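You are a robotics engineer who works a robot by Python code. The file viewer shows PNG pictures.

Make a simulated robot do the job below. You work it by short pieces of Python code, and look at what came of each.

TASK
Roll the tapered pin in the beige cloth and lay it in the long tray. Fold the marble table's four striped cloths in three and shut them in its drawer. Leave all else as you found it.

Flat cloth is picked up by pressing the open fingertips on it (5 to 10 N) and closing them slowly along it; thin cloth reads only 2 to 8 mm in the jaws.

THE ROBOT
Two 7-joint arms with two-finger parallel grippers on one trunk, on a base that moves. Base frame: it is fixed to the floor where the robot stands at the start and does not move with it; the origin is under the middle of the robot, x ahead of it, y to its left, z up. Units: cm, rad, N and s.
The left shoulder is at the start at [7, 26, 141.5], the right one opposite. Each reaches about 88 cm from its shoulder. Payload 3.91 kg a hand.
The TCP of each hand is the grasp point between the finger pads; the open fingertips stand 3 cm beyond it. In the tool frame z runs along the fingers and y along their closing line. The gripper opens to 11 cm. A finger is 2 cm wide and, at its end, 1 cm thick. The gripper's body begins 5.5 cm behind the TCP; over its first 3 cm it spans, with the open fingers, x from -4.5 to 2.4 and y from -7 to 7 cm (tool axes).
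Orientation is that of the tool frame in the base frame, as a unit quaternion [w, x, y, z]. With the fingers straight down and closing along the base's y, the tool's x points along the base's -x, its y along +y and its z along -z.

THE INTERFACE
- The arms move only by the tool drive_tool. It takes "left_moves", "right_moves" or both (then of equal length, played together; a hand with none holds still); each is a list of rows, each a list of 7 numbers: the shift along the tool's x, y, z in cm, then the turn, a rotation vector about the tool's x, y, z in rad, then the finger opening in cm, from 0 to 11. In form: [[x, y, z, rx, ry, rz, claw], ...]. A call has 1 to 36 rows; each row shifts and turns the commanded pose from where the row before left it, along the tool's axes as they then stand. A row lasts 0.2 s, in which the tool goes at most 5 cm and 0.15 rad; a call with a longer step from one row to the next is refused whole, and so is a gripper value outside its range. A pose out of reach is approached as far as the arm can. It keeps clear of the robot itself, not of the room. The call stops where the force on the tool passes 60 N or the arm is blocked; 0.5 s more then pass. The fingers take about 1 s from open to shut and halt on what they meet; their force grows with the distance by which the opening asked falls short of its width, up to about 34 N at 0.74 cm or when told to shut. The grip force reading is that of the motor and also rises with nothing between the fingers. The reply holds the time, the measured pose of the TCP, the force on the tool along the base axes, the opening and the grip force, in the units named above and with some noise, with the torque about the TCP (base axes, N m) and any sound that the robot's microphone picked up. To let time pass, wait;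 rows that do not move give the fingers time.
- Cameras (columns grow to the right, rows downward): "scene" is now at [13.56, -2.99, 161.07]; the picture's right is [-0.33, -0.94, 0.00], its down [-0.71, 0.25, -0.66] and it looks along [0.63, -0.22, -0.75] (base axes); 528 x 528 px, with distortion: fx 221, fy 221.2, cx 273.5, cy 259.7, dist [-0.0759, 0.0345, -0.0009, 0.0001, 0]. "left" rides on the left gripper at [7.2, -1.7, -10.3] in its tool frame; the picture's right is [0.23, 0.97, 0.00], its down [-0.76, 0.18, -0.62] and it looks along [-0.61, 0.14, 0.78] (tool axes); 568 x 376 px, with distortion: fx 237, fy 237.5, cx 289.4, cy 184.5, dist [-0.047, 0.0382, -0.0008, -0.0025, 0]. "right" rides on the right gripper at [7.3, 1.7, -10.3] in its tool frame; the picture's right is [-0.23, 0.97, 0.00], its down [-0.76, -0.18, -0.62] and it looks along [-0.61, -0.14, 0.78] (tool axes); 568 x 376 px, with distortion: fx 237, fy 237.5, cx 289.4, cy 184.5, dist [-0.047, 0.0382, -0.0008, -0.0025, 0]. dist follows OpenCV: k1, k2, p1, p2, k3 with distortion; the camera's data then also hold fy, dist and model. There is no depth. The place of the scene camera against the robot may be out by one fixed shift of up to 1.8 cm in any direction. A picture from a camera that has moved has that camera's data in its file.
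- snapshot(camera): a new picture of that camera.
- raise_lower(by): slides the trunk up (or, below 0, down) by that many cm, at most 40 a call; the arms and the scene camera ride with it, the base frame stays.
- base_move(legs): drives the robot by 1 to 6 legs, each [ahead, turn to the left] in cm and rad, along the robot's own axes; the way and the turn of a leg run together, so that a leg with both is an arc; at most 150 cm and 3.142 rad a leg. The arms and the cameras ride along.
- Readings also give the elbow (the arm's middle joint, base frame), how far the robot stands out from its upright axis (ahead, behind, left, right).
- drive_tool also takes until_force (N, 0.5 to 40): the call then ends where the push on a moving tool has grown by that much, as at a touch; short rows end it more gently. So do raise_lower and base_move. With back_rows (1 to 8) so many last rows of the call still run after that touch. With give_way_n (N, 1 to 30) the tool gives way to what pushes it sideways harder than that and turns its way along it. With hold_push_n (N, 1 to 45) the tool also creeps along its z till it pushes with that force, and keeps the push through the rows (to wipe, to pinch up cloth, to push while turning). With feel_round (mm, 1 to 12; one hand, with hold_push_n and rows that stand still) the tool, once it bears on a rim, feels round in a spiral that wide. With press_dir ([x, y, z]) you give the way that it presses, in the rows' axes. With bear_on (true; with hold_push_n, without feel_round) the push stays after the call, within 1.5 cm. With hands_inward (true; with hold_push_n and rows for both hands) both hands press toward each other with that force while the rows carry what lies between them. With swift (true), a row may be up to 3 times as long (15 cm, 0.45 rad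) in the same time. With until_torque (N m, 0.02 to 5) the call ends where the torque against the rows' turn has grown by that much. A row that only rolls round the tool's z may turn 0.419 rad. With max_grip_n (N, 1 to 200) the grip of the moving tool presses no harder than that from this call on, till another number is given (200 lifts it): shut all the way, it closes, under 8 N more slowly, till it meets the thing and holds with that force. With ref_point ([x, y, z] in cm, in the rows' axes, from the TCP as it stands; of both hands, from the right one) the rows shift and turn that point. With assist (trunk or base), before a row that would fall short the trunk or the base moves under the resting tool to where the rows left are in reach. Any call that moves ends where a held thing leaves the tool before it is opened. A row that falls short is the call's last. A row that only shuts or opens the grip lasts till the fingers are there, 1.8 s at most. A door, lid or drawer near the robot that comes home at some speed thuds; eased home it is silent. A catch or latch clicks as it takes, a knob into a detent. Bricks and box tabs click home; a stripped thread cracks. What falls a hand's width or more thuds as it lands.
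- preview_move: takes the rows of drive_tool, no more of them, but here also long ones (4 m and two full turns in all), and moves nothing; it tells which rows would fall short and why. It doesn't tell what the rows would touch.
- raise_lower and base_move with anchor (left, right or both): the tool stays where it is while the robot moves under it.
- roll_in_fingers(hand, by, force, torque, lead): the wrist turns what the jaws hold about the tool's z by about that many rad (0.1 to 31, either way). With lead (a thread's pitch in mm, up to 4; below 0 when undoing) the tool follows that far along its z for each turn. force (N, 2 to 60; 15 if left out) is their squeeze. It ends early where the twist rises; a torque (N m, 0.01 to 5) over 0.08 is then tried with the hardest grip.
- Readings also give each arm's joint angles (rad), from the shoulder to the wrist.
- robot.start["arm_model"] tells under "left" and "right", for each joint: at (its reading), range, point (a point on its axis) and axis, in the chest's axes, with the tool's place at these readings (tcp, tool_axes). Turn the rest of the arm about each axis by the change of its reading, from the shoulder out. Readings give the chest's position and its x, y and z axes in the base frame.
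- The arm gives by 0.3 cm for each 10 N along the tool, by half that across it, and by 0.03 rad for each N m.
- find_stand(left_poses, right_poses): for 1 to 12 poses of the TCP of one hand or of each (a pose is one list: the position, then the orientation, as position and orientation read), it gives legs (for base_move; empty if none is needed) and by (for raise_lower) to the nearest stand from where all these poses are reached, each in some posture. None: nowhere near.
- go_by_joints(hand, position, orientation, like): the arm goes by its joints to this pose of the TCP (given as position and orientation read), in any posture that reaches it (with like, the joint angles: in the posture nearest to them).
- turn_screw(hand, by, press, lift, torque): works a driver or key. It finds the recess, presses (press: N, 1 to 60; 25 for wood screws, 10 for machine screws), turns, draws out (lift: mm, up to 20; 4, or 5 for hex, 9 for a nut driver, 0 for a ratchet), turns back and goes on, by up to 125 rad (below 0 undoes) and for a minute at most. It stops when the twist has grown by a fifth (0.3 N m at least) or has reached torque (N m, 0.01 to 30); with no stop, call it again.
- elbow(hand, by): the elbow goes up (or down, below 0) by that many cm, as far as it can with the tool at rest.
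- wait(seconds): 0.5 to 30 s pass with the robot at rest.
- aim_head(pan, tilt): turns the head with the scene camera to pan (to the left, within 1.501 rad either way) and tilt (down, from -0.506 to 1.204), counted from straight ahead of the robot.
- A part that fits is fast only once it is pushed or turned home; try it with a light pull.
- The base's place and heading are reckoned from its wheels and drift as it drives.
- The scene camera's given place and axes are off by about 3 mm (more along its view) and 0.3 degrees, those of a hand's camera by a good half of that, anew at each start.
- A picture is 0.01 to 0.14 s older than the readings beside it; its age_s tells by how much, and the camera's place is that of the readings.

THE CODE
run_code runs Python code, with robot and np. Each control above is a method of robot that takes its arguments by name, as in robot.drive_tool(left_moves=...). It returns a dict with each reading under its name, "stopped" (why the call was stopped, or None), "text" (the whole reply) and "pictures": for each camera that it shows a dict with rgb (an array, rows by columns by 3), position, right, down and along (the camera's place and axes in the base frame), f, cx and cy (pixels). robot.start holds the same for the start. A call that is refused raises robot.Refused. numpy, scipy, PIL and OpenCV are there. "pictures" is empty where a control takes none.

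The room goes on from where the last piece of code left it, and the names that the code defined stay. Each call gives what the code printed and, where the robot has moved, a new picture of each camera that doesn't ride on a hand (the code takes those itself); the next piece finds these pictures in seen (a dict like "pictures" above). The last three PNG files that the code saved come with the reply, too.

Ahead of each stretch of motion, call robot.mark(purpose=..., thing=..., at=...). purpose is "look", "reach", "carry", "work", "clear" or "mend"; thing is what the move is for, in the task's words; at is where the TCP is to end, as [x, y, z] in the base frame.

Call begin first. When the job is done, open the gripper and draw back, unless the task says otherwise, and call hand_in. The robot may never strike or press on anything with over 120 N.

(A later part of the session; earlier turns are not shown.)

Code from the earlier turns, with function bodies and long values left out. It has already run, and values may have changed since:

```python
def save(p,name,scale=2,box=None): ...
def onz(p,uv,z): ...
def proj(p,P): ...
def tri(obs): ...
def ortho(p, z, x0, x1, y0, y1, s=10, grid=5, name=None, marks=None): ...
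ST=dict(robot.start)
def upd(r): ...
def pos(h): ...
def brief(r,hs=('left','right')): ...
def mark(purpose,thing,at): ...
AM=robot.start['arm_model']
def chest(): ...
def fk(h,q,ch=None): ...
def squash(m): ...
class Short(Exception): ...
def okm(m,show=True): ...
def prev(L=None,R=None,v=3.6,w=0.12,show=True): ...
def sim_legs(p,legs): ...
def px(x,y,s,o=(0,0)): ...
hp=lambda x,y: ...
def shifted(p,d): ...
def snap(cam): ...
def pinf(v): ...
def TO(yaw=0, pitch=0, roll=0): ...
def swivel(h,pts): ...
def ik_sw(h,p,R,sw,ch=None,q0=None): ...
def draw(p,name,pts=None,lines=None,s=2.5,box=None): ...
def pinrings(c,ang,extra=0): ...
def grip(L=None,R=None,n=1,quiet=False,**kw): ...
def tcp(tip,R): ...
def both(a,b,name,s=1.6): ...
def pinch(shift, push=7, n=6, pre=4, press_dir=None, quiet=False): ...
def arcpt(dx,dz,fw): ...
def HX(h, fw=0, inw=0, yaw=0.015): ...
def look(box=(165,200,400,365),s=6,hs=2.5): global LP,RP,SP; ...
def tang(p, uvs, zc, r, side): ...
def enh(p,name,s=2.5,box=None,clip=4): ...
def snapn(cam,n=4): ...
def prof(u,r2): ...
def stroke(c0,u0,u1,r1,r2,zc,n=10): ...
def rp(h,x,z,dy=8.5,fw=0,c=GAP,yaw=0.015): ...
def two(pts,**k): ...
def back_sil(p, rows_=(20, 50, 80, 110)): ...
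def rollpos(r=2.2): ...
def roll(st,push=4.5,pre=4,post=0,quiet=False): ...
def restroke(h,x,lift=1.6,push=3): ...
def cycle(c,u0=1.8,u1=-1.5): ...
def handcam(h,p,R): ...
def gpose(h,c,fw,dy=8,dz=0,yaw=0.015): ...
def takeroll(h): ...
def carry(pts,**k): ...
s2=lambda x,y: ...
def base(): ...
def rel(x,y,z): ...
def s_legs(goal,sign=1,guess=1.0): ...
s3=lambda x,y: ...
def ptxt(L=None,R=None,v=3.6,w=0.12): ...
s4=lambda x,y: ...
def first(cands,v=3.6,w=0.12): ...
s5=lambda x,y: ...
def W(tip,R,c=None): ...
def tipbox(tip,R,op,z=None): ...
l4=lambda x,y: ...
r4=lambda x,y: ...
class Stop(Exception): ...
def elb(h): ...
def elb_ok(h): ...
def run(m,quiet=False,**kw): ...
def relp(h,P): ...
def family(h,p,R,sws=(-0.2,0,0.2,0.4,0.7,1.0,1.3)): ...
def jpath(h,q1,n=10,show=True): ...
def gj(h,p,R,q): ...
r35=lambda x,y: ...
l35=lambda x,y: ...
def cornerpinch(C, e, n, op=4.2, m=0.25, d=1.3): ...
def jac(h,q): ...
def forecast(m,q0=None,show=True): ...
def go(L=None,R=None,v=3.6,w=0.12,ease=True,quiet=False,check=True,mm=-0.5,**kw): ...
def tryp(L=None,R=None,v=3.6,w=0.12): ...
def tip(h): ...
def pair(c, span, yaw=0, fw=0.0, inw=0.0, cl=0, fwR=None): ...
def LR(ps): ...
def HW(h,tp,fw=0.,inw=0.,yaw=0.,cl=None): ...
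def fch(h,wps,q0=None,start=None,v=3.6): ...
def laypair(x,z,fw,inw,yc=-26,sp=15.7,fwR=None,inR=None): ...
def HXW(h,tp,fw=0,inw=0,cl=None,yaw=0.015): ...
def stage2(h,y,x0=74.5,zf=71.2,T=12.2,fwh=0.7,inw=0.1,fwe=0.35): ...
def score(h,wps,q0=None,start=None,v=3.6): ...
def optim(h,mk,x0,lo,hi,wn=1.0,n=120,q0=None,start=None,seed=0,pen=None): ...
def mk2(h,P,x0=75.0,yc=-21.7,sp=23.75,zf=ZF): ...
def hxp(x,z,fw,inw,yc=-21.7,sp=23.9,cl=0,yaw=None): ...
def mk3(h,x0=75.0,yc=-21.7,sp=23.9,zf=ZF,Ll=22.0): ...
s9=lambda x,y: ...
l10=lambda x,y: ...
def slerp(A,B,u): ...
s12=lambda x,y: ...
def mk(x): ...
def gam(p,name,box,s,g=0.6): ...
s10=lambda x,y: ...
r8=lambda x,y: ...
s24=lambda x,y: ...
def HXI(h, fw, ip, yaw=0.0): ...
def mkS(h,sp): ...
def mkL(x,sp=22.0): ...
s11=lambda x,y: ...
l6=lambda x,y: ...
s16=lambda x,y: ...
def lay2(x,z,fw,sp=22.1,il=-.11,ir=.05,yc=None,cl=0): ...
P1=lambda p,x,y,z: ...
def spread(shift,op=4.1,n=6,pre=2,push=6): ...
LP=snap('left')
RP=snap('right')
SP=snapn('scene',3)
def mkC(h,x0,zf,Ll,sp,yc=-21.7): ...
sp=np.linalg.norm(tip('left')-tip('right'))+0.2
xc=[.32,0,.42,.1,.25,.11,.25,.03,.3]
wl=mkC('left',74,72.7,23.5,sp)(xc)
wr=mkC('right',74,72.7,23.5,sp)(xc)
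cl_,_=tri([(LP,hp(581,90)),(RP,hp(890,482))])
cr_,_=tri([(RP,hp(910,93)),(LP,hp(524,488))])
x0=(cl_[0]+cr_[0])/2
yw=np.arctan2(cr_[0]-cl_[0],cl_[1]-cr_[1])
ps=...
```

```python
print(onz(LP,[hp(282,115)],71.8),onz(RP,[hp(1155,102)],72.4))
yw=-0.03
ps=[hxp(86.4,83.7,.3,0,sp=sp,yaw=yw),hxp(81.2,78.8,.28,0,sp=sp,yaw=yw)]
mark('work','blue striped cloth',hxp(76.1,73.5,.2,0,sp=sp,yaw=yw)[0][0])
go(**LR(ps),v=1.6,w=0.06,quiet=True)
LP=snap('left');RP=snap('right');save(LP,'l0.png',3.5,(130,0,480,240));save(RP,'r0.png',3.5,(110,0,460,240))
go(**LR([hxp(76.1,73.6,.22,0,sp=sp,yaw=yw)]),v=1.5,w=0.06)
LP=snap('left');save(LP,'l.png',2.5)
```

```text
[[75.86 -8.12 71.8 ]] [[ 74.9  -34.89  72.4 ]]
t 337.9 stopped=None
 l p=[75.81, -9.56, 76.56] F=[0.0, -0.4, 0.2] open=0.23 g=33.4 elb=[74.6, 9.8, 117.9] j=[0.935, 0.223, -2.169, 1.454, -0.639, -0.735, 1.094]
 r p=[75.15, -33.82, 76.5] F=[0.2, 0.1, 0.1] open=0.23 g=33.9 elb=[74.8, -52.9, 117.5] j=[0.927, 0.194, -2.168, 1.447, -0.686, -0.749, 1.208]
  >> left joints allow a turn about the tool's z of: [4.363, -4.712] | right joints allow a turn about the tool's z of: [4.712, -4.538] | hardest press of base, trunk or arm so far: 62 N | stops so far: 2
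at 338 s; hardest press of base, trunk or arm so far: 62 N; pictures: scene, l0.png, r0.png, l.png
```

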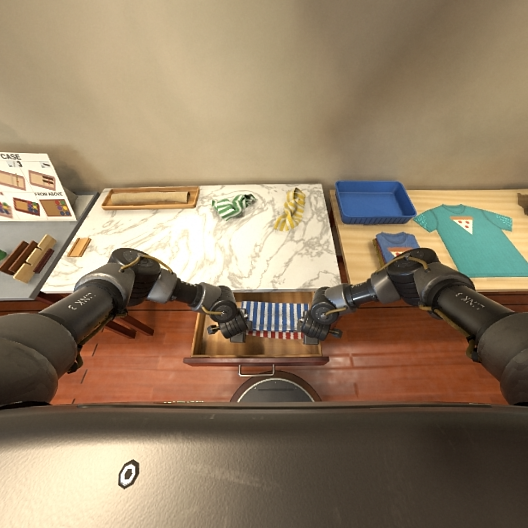

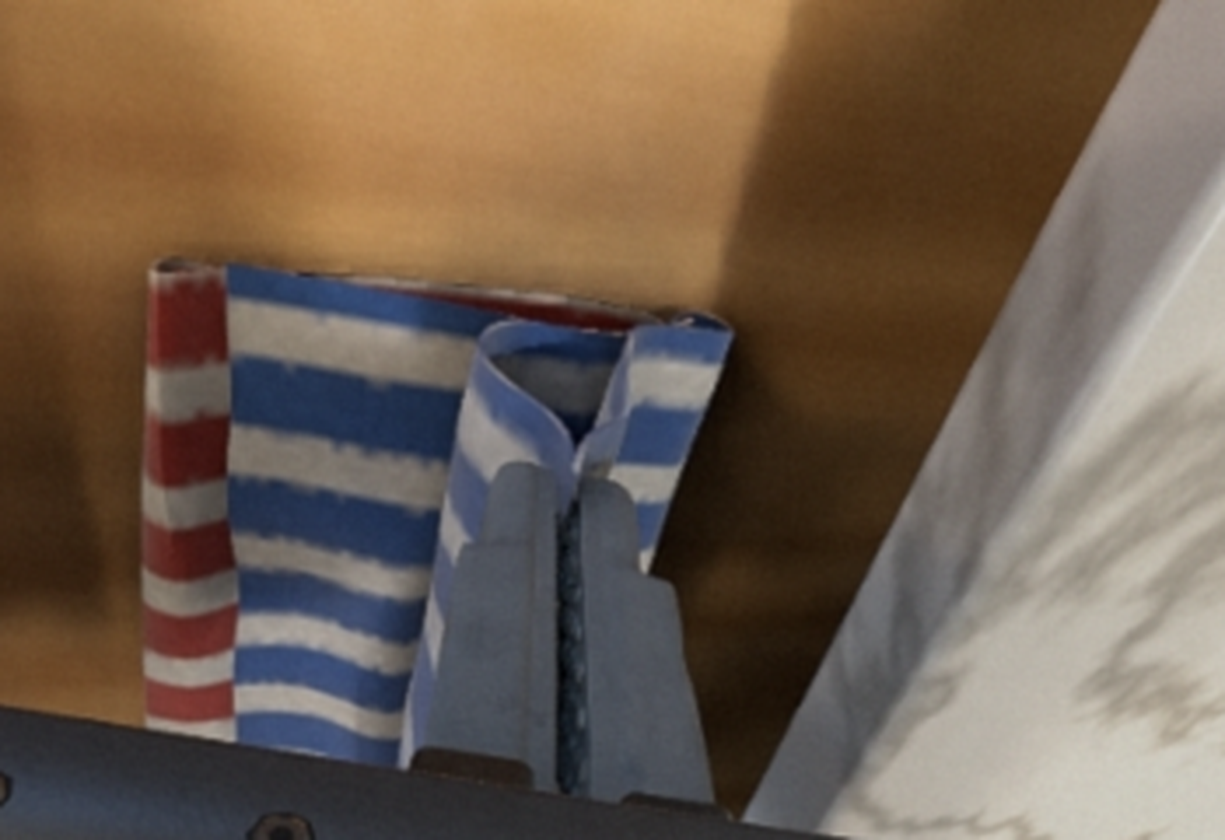

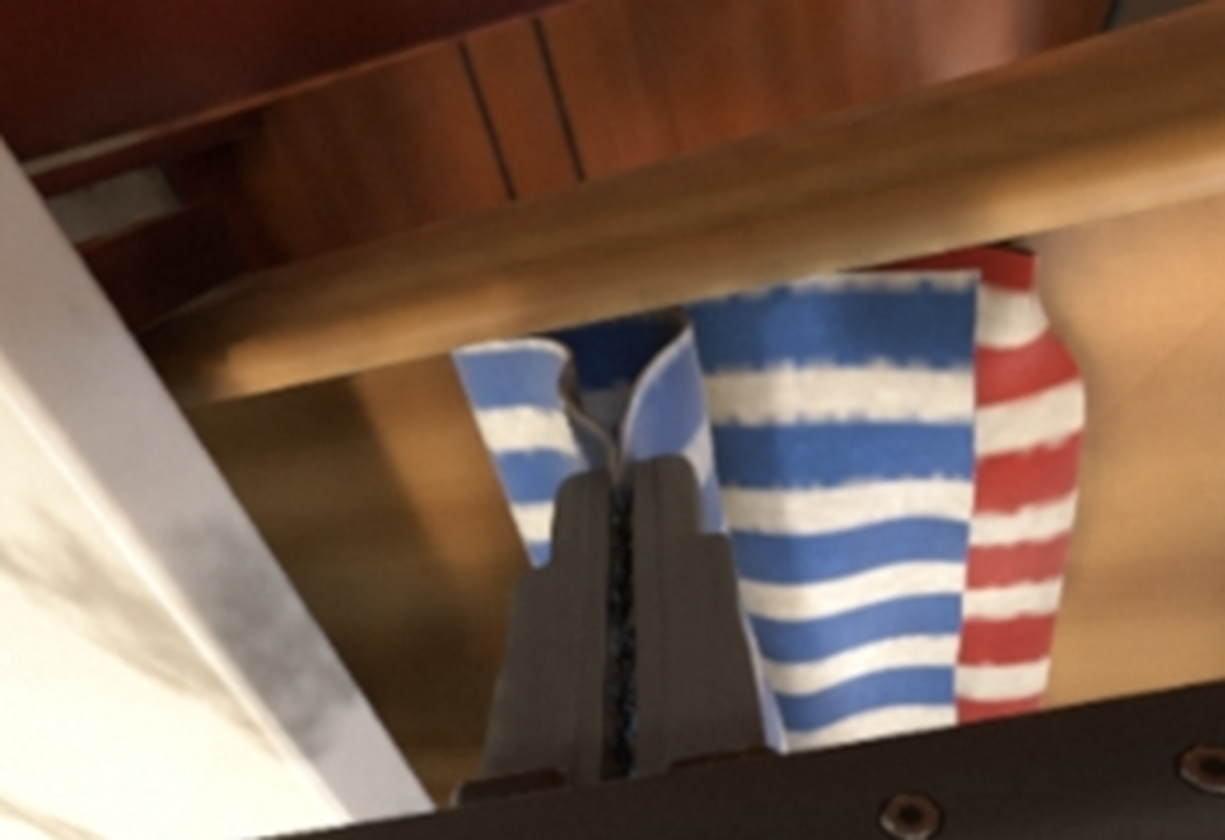

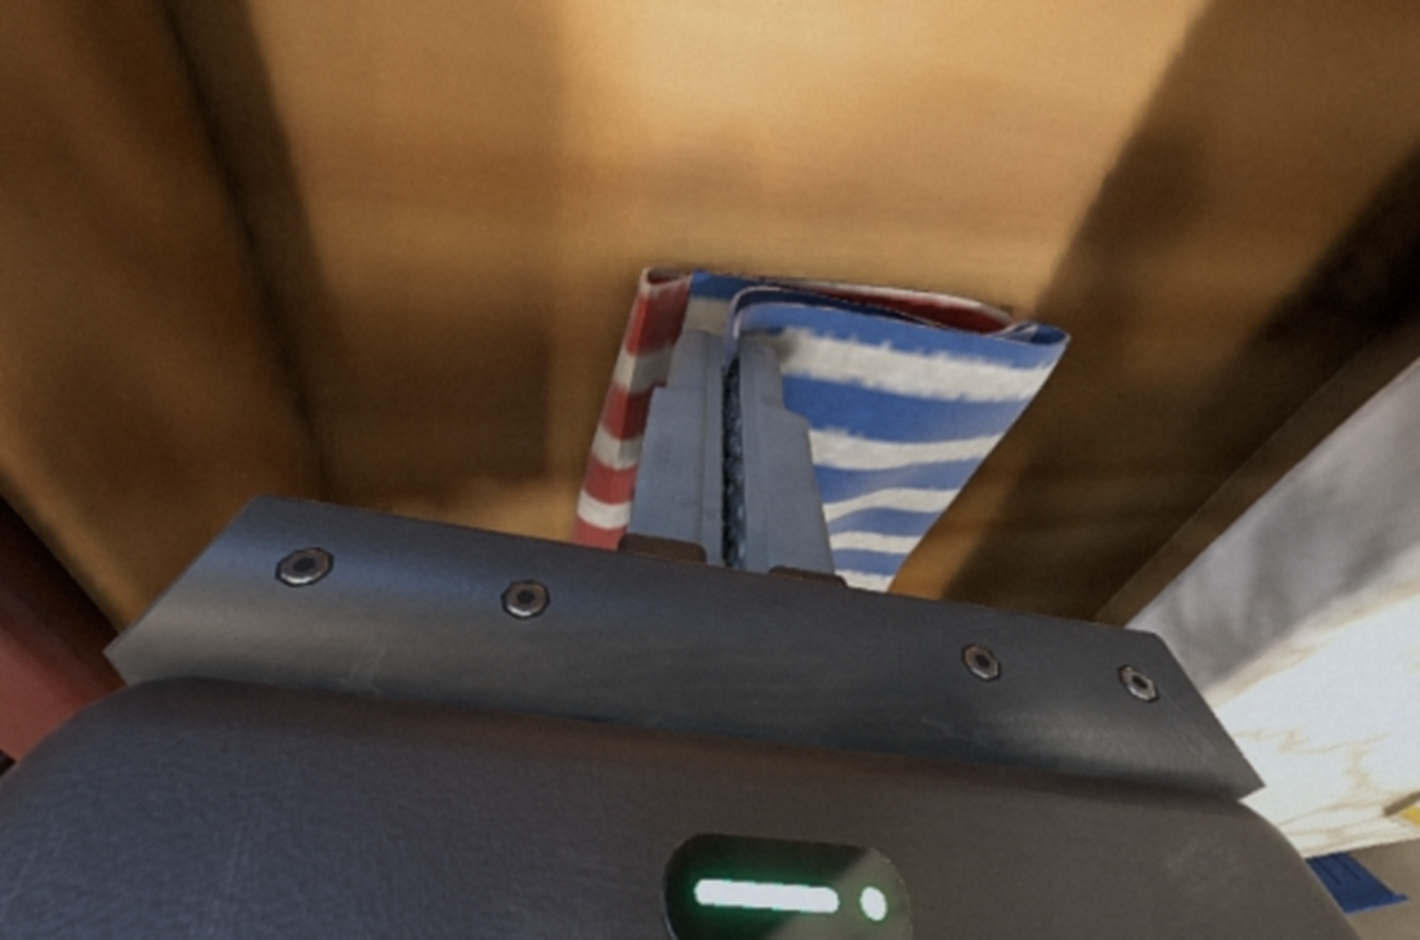

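```python
import inspect
ps=[hxp(75.4,74.3,.2,0,sp=sp,yaw=-.03,cl=3.6),hxp(75.4,77.6,.2,0,sp=sp+.4,yaw=-.03,cl=4.2),hxp(77,86.5,.25,.1,sp=28,yaw=0,cl=4.2)]
mark('clear','blue striped cloth',ps[-1][0][0])
r=go(**LR(ps),v=[.35,2,3.2],w=.1)
look((205,235,345,385),7,2)
```

```text
t 340.2 stopped=None
 l p=[76.3, -7.37, 89.41] F=[-0.2, -0.1, -0.2] open=4.09 g=0.0 elb=[77.3, 16.9, 125.5] j=[1.148, 0.421, -2.08, 1.937, -0.852, -0.82, 1.311]
 r p=[76.13, -36.0, 89.42] F=[0.5, 0.3, -0.3] open=4.06 g=0.1 elb=[78.1, -59.9, 125.5] j=[1.155, 0.389, -2.098, 1.939, -0.859, -0.833, 1.36]
  >> left joints allow a turn about the tool's z of: [4.538, -1.92] | right joints allow a turn about the tool's z of: [1.92, -4.538] | hardest press of base, trunk or arm so far: 62 N | stops so far: 2
at 340 s; hardest press of base, trunk or arm so far: 62 N; pictures: scene, l.png, r.png, s.png
```

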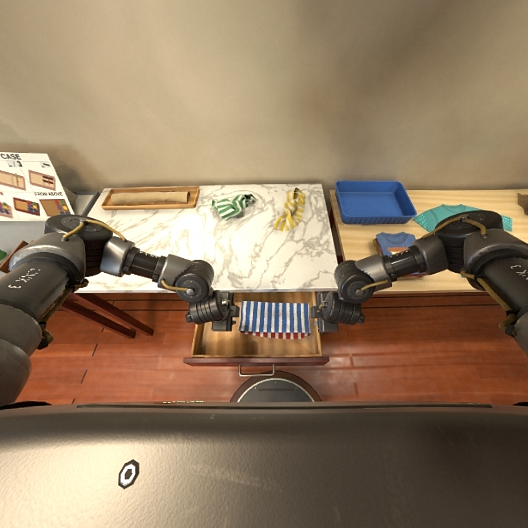

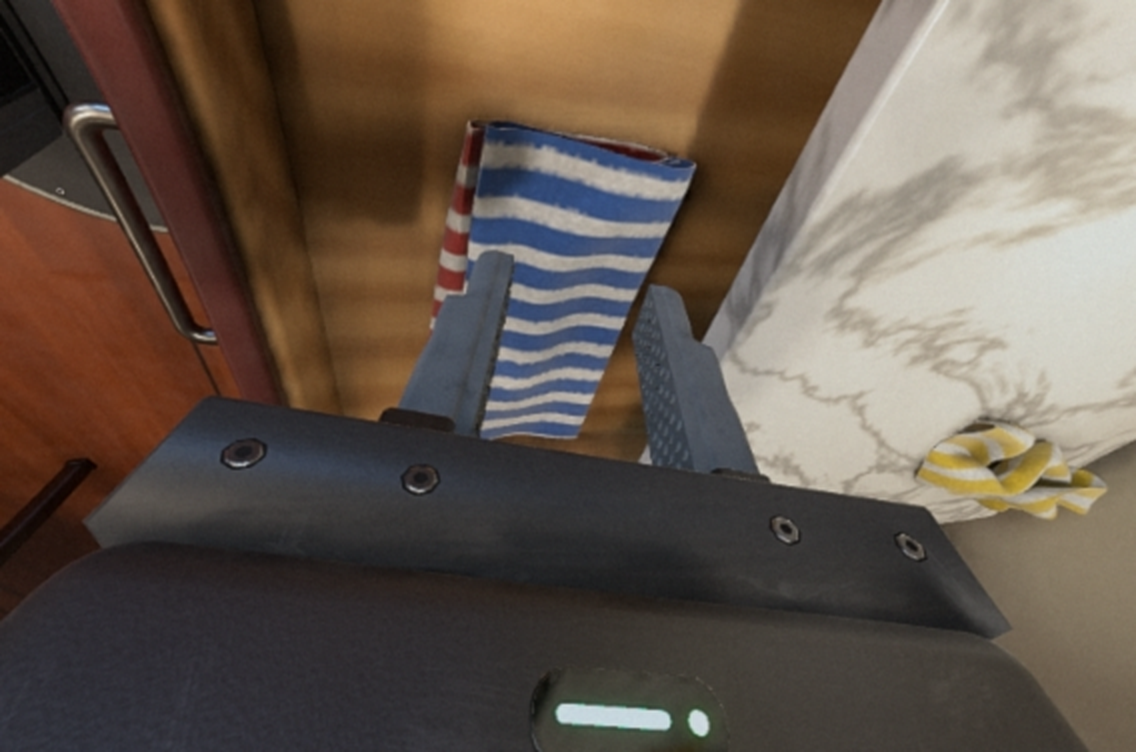

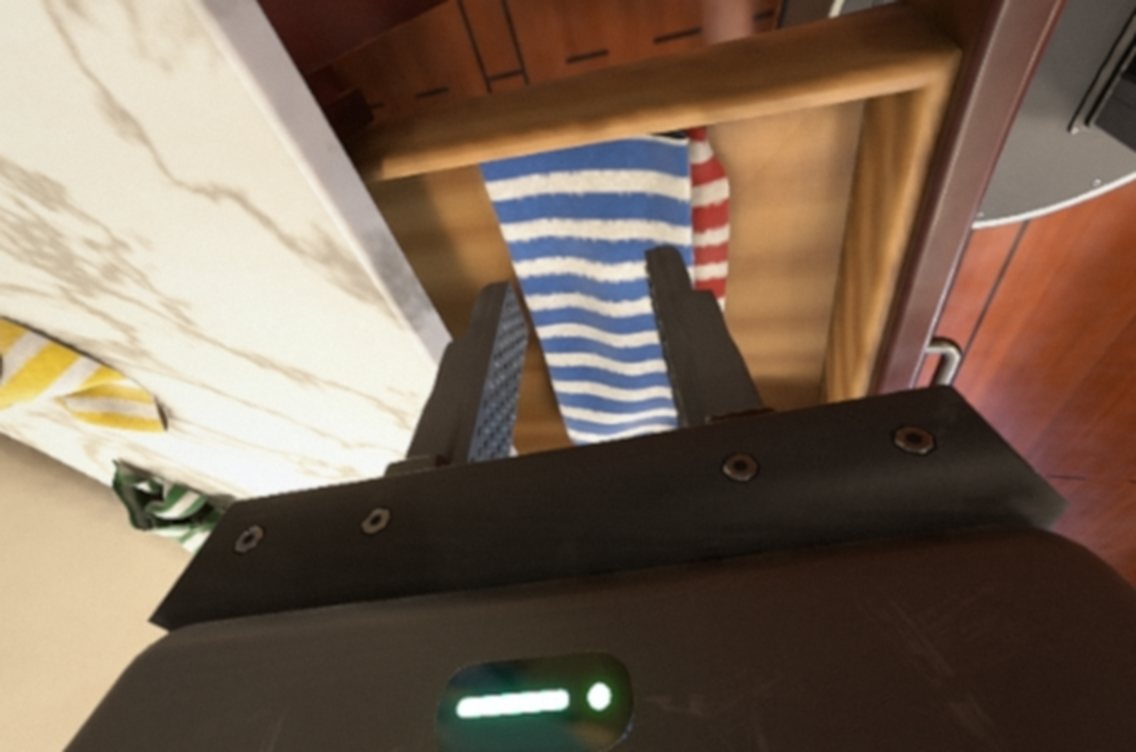

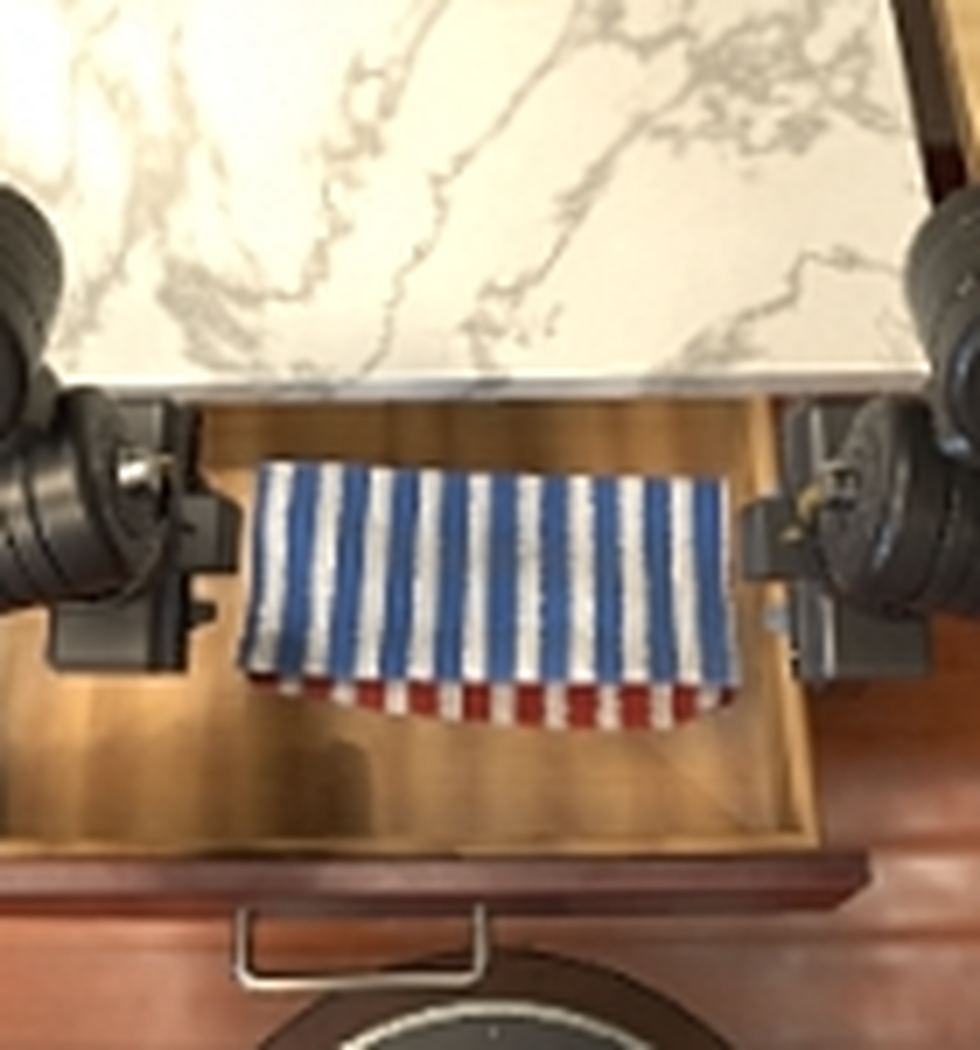

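```python
s7=lambda x,y:(205+x/7-.5,235+y/7-.5)
h2=lambda x,y:(x/2-.5,y/2-.5)
print(tri([(LP,h2(484,123)),(SP,s7(247,668))]))
print(tri([(LP,h2(697,163)),(SP,s7(260,463))]))
print(tri([(LP,h2(578,437)),(SP,s7(728,480))]))
print(tri([(RP,h2(688,141)),(SP,s7(735,683))]))
LP=snapn('left');RP=snapn('right')
gam(LP,'l.png',(200,45,370,240),6,.7);gam(RP,'r.png',(220,45,390,240),6,.7)
```

```text
(array([75.58, -8.11, 71.81]), [array([1.7, 0.9]), array([-0.2,  0.5])])
(array([87.8 , -8.07, 72.64]), [array([ 0., -0.]), array([-0.,  0.])])
(array([ 87.14, -36.21,  71.8 ]), [array([0.2, 0.1]), array([0. , 0.1])])
(array([ 74.36, -35.26,  74.44]), [array([ 0.1, -0. ]), array([-0., -0.])])
at 340 s; hardest press of base, trunk or arm so far: 62 N; pictures: l.png, r.png
```

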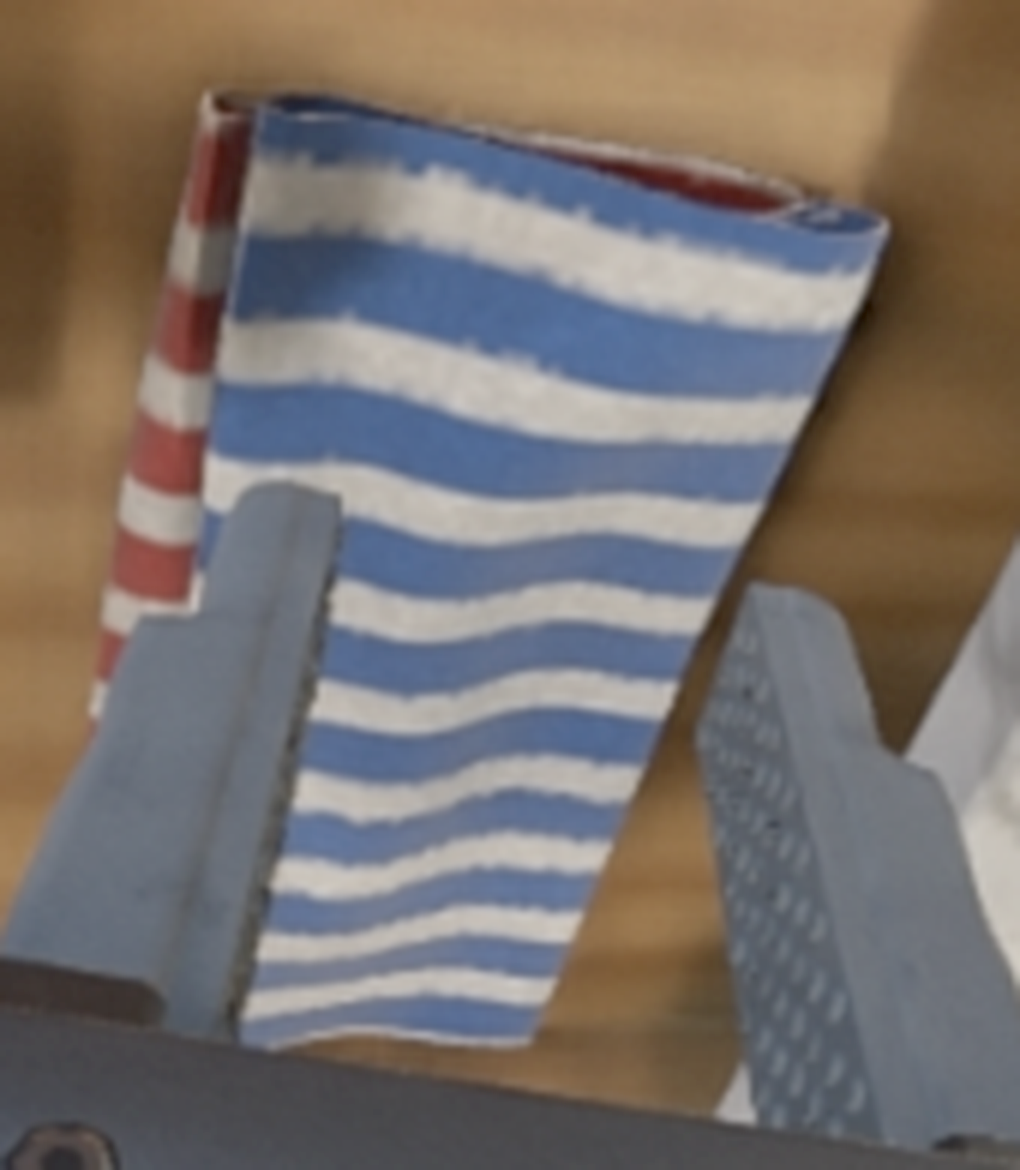

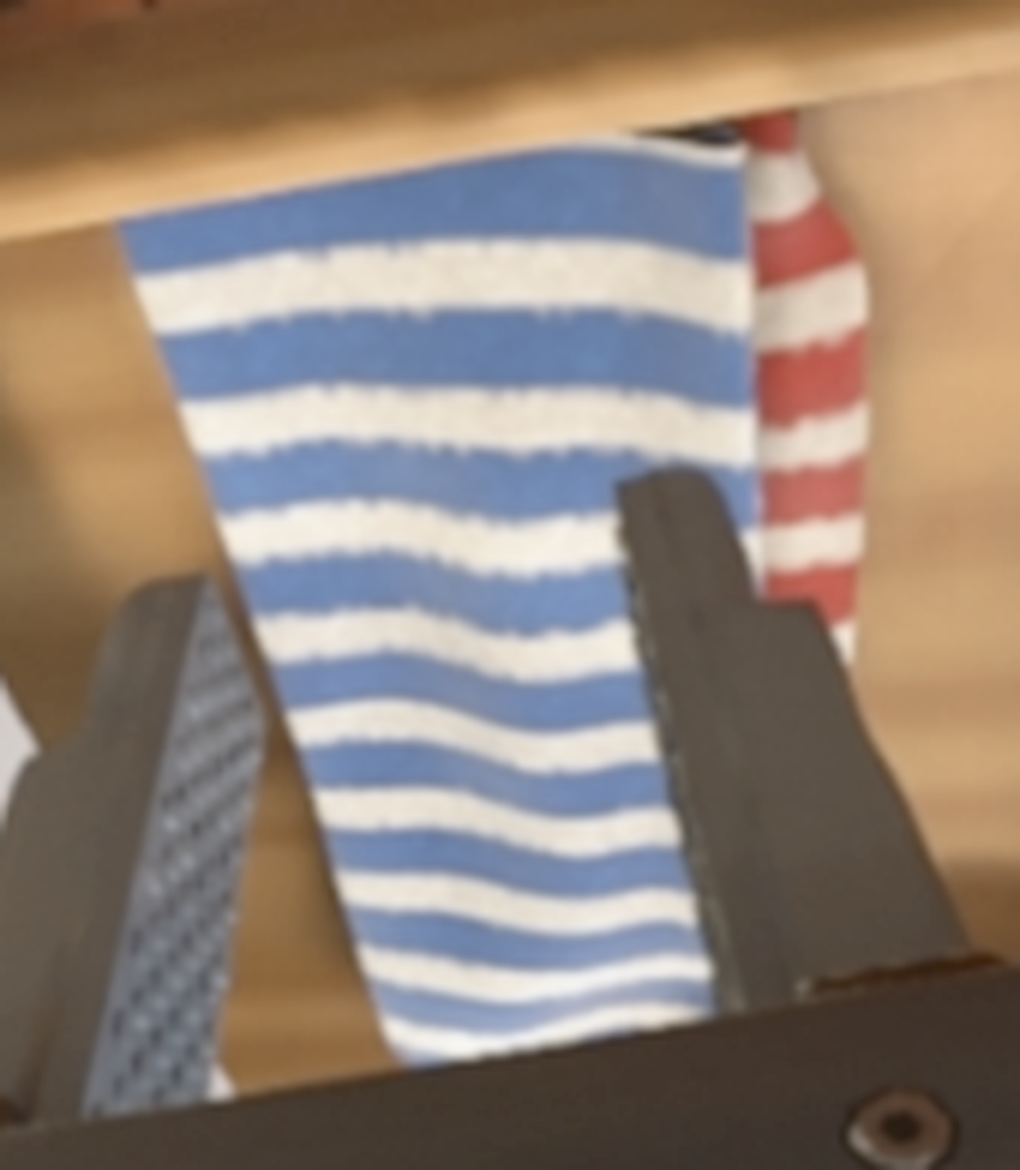

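```python
SP=snapn('scene',8)
gam(SP,'s.png',(200,175,320,240),10,1.0)
ortho(SP,83.5,110,152,-45,18,s=18,name='o.png')
```

```text
at 340 s; hardest press of base, trunk or arm so far: 62 N; pictures: s.png, o.png
```

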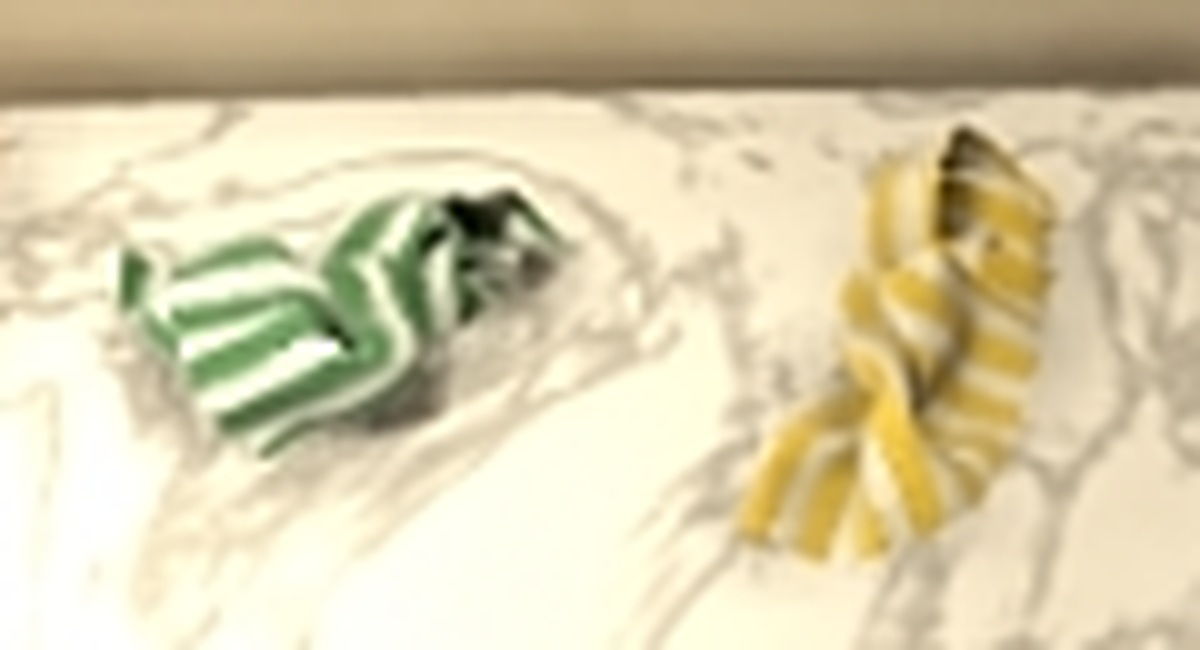

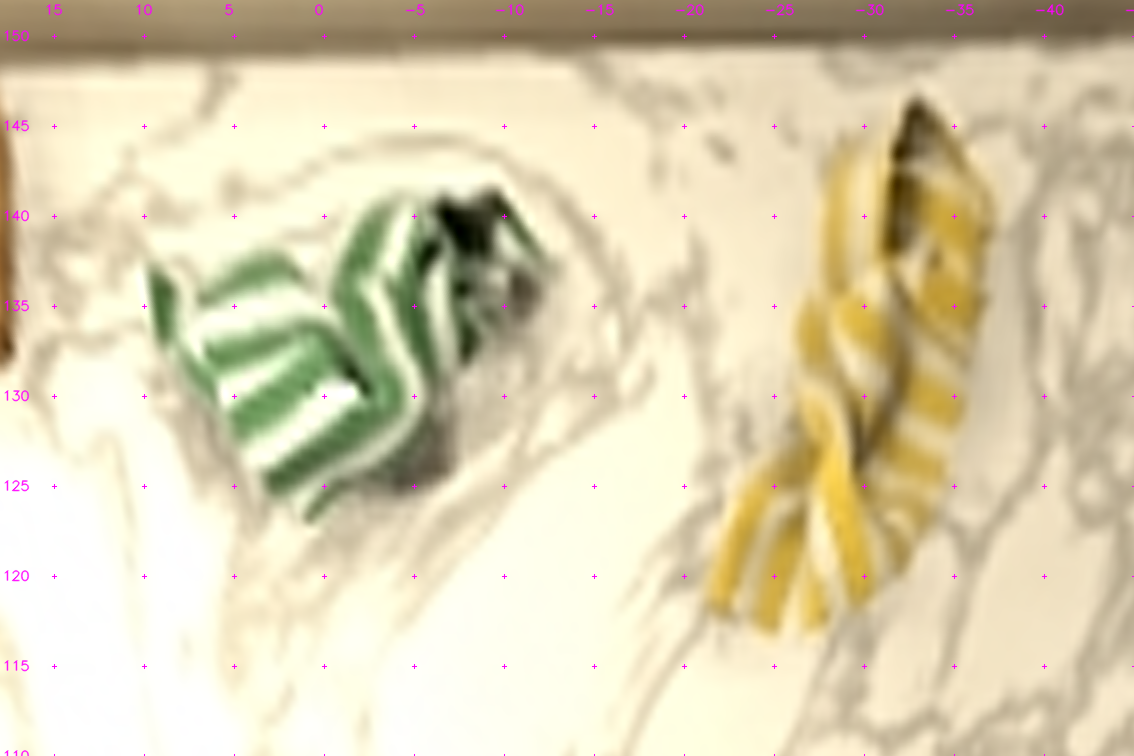

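```python
r=robot.snapshot(camera='scene');print(r['text'])
for k in ST:
    if not k.startswith('left') and not k.startswith('right') and k!='text': print(k,ST[k])
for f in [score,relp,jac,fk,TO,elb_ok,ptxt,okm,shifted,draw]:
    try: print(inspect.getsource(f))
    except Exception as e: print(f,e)
print(AM['left']['range'])
```

```text
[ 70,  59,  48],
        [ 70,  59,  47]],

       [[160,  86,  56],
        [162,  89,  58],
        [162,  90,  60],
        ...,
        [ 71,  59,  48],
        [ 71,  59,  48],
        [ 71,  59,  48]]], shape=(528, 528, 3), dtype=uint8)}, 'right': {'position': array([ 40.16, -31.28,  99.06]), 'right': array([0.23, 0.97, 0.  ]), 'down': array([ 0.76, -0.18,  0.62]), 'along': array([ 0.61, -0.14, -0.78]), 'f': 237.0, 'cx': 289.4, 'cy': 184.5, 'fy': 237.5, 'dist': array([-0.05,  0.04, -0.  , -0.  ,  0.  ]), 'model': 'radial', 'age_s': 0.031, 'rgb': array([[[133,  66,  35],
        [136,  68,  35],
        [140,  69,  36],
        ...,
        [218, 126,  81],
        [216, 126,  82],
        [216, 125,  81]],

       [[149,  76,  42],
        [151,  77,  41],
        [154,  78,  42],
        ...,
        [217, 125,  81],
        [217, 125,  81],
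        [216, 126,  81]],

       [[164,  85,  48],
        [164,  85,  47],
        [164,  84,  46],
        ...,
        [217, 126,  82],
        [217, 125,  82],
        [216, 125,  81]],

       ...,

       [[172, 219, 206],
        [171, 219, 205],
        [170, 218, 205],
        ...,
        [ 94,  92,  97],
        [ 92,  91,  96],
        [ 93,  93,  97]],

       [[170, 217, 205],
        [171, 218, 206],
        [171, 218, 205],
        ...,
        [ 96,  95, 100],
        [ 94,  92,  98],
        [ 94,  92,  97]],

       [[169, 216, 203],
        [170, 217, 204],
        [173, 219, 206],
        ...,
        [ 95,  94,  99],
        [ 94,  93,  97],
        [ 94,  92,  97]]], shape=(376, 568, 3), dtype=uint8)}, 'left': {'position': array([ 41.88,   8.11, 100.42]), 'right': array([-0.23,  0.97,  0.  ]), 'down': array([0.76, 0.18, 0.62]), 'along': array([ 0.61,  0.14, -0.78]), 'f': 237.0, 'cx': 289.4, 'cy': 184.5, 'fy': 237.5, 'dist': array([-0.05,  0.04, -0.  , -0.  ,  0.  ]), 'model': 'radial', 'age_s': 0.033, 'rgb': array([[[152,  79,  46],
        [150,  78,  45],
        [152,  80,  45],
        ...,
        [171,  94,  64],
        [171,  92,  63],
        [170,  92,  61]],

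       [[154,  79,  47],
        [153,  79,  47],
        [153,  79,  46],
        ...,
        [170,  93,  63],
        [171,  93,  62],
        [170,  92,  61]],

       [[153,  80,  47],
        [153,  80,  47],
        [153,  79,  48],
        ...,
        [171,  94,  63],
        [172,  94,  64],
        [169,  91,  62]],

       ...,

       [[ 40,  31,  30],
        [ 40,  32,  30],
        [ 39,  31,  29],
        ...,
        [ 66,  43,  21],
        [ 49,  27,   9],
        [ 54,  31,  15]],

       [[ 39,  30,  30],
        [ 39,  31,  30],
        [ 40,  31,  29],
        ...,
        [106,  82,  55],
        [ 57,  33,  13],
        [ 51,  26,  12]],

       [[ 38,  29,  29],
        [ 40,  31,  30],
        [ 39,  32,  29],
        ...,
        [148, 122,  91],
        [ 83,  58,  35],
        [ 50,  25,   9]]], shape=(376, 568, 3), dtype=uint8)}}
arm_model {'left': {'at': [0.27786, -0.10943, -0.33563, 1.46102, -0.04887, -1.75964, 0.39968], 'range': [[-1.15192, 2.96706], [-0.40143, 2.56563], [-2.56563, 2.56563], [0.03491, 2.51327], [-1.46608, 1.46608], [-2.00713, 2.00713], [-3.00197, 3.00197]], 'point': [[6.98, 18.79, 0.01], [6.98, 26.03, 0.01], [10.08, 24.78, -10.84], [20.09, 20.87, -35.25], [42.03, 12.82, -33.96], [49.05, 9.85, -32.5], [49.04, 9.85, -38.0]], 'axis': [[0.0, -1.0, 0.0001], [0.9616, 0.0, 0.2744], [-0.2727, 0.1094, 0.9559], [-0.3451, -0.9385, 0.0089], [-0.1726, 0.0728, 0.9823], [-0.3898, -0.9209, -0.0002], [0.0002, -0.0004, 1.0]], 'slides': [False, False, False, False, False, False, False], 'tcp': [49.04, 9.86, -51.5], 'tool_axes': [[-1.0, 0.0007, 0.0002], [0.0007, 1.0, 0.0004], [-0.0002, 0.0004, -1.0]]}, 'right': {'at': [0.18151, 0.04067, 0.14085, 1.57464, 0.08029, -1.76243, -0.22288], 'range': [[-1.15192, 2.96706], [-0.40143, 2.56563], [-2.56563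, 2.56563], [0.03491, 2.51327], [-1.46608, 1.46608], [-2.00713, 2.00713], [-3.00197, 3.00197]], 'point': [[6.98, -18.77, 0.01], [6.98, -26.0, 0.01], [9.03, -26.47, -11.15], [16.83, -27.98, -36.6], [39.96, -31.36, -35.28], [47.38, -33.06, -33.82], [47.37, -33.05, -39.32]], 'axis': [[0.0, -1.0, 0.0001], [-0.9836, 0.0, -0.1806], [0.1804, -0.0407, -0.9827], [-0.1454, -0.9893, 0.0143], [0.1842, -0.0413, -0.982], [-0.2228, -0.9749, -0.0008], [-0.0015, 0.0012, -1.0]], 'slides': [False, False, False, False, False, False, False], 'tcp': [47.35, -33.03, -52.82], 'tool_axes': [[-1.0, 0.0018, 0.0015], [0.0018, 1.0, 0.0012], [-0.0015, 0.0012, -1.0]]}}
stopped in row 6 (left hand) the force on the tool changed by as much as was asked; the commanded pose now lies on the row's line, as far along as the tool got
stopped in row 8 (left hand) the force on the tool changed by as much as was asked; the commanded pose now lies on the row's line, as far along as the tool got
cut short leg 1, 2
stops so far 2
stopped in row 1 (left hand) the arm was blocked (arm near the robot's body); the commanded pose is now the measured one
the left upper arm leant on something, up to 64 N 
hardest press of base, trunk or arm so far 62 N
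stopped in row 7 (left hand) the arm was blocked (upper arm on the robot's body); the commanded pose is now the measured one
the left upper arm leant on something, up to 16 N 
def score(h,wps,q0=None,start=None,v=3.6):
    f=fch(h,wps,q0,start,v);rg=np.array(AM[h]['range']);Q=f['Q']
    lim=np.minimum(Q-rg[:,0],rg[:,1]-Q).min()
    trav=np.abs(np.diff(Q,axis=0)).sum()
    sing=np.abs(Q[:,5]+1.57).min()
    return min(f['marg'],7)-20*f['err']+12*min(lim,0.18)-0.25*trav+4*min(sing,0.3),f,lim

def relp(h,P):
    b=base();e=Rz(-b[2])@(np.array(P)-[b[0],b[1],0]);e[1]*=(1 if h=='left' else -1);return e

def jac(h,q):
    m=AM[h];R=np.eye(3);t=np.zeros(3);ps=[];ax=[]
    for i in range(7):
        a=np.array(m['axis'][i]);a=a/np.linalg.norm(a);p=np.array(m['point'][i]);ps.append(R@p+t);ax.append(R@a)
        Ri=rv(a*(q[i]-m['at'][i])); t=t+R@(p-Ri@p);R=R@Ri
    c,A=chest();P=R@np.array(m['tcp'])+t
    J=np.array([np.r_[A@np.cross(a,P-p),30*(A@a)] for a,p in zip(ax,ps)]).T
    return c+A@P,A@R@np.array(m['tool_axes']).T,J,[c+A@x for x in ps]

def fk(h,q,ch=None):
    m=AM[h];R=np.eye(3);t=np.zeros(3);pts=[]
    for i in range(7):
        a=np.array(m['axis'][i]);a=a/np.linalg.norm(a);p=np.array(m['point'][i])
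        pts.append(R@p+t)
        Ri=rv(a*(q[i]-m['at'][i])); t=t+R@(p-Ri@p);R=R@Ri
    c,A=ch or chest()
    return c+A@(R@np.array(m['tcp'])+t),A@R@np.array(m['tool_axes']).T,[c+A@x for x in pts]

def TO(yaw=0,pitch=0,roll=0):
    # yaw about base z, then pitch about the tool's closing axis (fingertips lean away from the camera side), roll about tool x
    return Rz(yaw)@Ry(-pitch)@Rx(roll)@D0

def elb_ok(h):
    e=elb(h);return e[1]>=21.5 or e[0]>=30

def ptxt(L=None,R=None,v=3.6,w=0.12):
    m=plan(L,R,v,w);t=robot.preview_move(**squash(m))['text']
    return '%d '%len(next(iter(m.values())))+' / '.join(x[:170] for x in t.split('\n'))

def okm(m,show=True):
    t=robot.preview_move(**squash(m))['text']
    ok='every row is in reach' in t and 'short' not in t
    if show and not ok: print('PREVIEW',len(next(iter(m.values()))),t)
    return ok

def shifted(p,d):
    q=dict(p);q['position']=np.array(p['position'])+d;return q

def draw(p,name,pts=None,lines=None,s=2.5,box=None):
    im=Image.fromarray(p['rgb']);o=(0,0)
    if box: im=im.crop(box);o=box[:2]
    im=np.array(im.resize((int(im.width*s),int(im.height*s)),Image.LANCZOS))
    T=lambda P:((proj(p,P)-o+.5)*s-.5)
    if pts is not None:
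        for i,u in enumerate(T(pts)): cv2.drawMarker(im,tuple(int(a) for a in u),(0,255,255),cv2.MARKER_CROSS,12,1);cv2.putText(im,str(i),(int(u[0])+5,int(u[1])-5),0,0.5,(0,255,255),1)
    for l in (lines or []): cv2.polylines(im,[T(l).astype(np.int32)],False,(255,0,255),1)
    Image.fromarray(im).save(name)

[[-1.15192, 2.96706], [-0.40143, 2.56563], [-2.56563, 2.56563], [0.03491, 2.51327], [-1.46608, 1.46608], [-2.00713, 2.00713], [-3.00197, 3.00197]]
at 340 s; hardest press of base, trunk or arm so far: 62 N; pictures: none, as the robot has not moved
```

```python
for k in ST:
    if k.startswith(('trunk','robot x','stands','chest ','head')): print(k,ST[k])
print(base(),chest())
# reach of a leaning left hand to the two near corners, from base x=57
c,A=chest()
for bx in (50,57,60):
  for dz in (0,-10):
    ch=(c+[bx-base()[0],0,dz],A)
    for nm,p in (('Y',[119,-22.5,83]),('G',[124.5,1,83])):
        out=[]
        for fw in (0,.2,.4,.6,.8):
            R=HW('left',p,fw)[1];P=tcp(np.array(p,float),R)
            q,e,el=ik_sw('left',P,R,0.7,ch,q0=[1.1,.4,-1.5,1.0,-.5,-.8,0])
            out.append('%.1f:e%.1f j4 %.2f'%(fw,e,q[3]))
        print(bx,dz,nm,out)
```

```text
trunk travel left (down, up) [-92.5, 1.5]
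robot x, y, heading [38.99, -21.73, 0.001]
stands out [47.0, 28.0, 46.0, 45.0]
chest position [38.56, -22.21, 141.45]
chest axes [[1.0, 0.0041, 0.0], [-0.0041, 1.0, -0.0002], [0.0, 0.0002, 1.0]]
head pan, tilt [0.0, 1.0]
[ 38.99 -21.73   0.  ] (array([ 38.56, -22.21, 141.45]), array([[ 1., -0.,  0.],
       [ 0.,  1.,  0.],
       [ 0., -0.,  1.]]))
50 0 Y ['0.0:e7.3 j4 0.23', '0.2:e4.6 j4 0.23', '0.4:e2.2 j4 0.23', '0.6:e0.4 j4 0.22', '0.8:e0.0 j4 0.26']
50 0 G ['0.0:e7.5 j4 0.23', '0.2:e4.6 j4 0.24', '0.4:e2.0 j4 0.23', '0.6:e0.0 j4 0.31', '0.8:e0.0 j4 0.57']
50 -10 Y ['0.0:e3.9 j4 0.24', '0.2:e1.4 j4 0.24', '0.4:e0.0 j4 0.58', '0.6:e0.0 j4 0.92', '0.8:e0.0 j4 1.01']
50 -10 G ['0.0:e4.1 j4 0.24', '0.2:e1.5 j4 0.24', '0.4:e0.0 j4 0.60', '0.6:e0.0 j4 0.95', '0.8:e0.0 j4 1.10']
57 0 Y ['0.0:e2.9 j4 0.24', '0.2:e0.5 j4 0.23', '0.4:e0.0 j4 0.73', '0.6:e0.0 j4 0.91', '0.8:e0.0 j4 0.89']
57 0 G ['0.0:e2.7 j4 0.24', '0.2:e0.2 j4 0.23', '0.4:e0.0 j4 0.80', '0.6:e0.0 j4 1.00', '0.8:e0.0 j4 1.06']
57 -10 Y ['0.0:e1.2 j4 0.23', '0.2:e0.0 j4 0.64', '0.4:e0.0 j4 1.01', '0.6:e0.0 j4 1.28', '0.8:e0.0 j4 1.30']
57 -10 G ['0.0:e1.0 j4 0.23', '0.2:e0.0 j4 0.71', '0.4:e0.0 j4 1.09', '0.6:e0.0 j4 1.33', '0.8:e0.0 j4 1.43']
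60 0 Y ['0.0:e1.6 j4 0.24', '0.2:e0.0 j4 0.54', '0.4:e0.0 j4 0.92', '0.6:e0.0 j4 1.05', '0.8:e0.0 j4 1.02']
60 0 G ['0.0:e1.3 j4 0.24', '0.2:e0.0 j4 0.64', '0.4:e0.0 j4 0.99', '0.6:e0.0 j4 1.16', '0.8:e0.0 j4 1.20']
60 -10 Y ['0.0:e0.0 j4 0.26', '0.2:e0.0 j4 0.82', '0.4:e0.0 j4 1.13', '0.6:e0.0 j4 1.40', '0.8:e0.0 j4 1.38']
60 -10 G ['0.0:e0.0 j4 0.36', '0.2:e0.0 j4 0.91', '0.4:e0.0 j4 1.23', '0.6:e0.0 j4 1.46', '0.8:e0.0 j4 1.55']
at 340 s; hardest press of base, trunk or arm so far: 62 N; pictures: none, as the robot has not moved
```

```python
mark('reach','yellow striped cloth',pos('left')+[19,0,0])
r=upd(robot.base_move(legs=[[19,0]]));brief(r);print(base())
SP=snapn('scene',8);LP=snapn('left');RP=snapn('right')
c=proj(SP,np.array([[130,-15,83]]))[0];print(c)
gam(SP,'s.png',(int(c[0]-70),int(c[1]-45),int(c[0]+70),int(c[1]+45)),9,1.0);SB=(int(c[0]-70),int(c[1]-45))
save(LP,'l.png',2);save(RP,'r.png',2);print(SB)
```

```text
t 342.2 stopped=None
 l p=[95.41, -7.28, 89.3] F=[0.1, -0.3, -0.1] open=4.09 g=0.1 elb=[96.3, 17.0, 125.5] j=[1.148, 0.421, -2.08, 1.937, -0.853, -0.82, 1.311]
 r p=[95.23, -35.95, 89.29] F=[0.6, 0.2, 0.0] open=4.06 g=0.1 elb=[96.9, -59.9, 125.5] j=[1.155, 0.389, -2.098, 1.937, -0.859, -0.831, 1.358]
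  >> hardest press of base, trunk or arm so far: 62 N | stops so far: 2
[ 57.41 -22.13   0.  ]
[258.88 241.46]
(188, 196)
at 342 s; hardest press of base, trunk or arm so far: 62 N; pictures: scene, s.png, l.png, r.png
```

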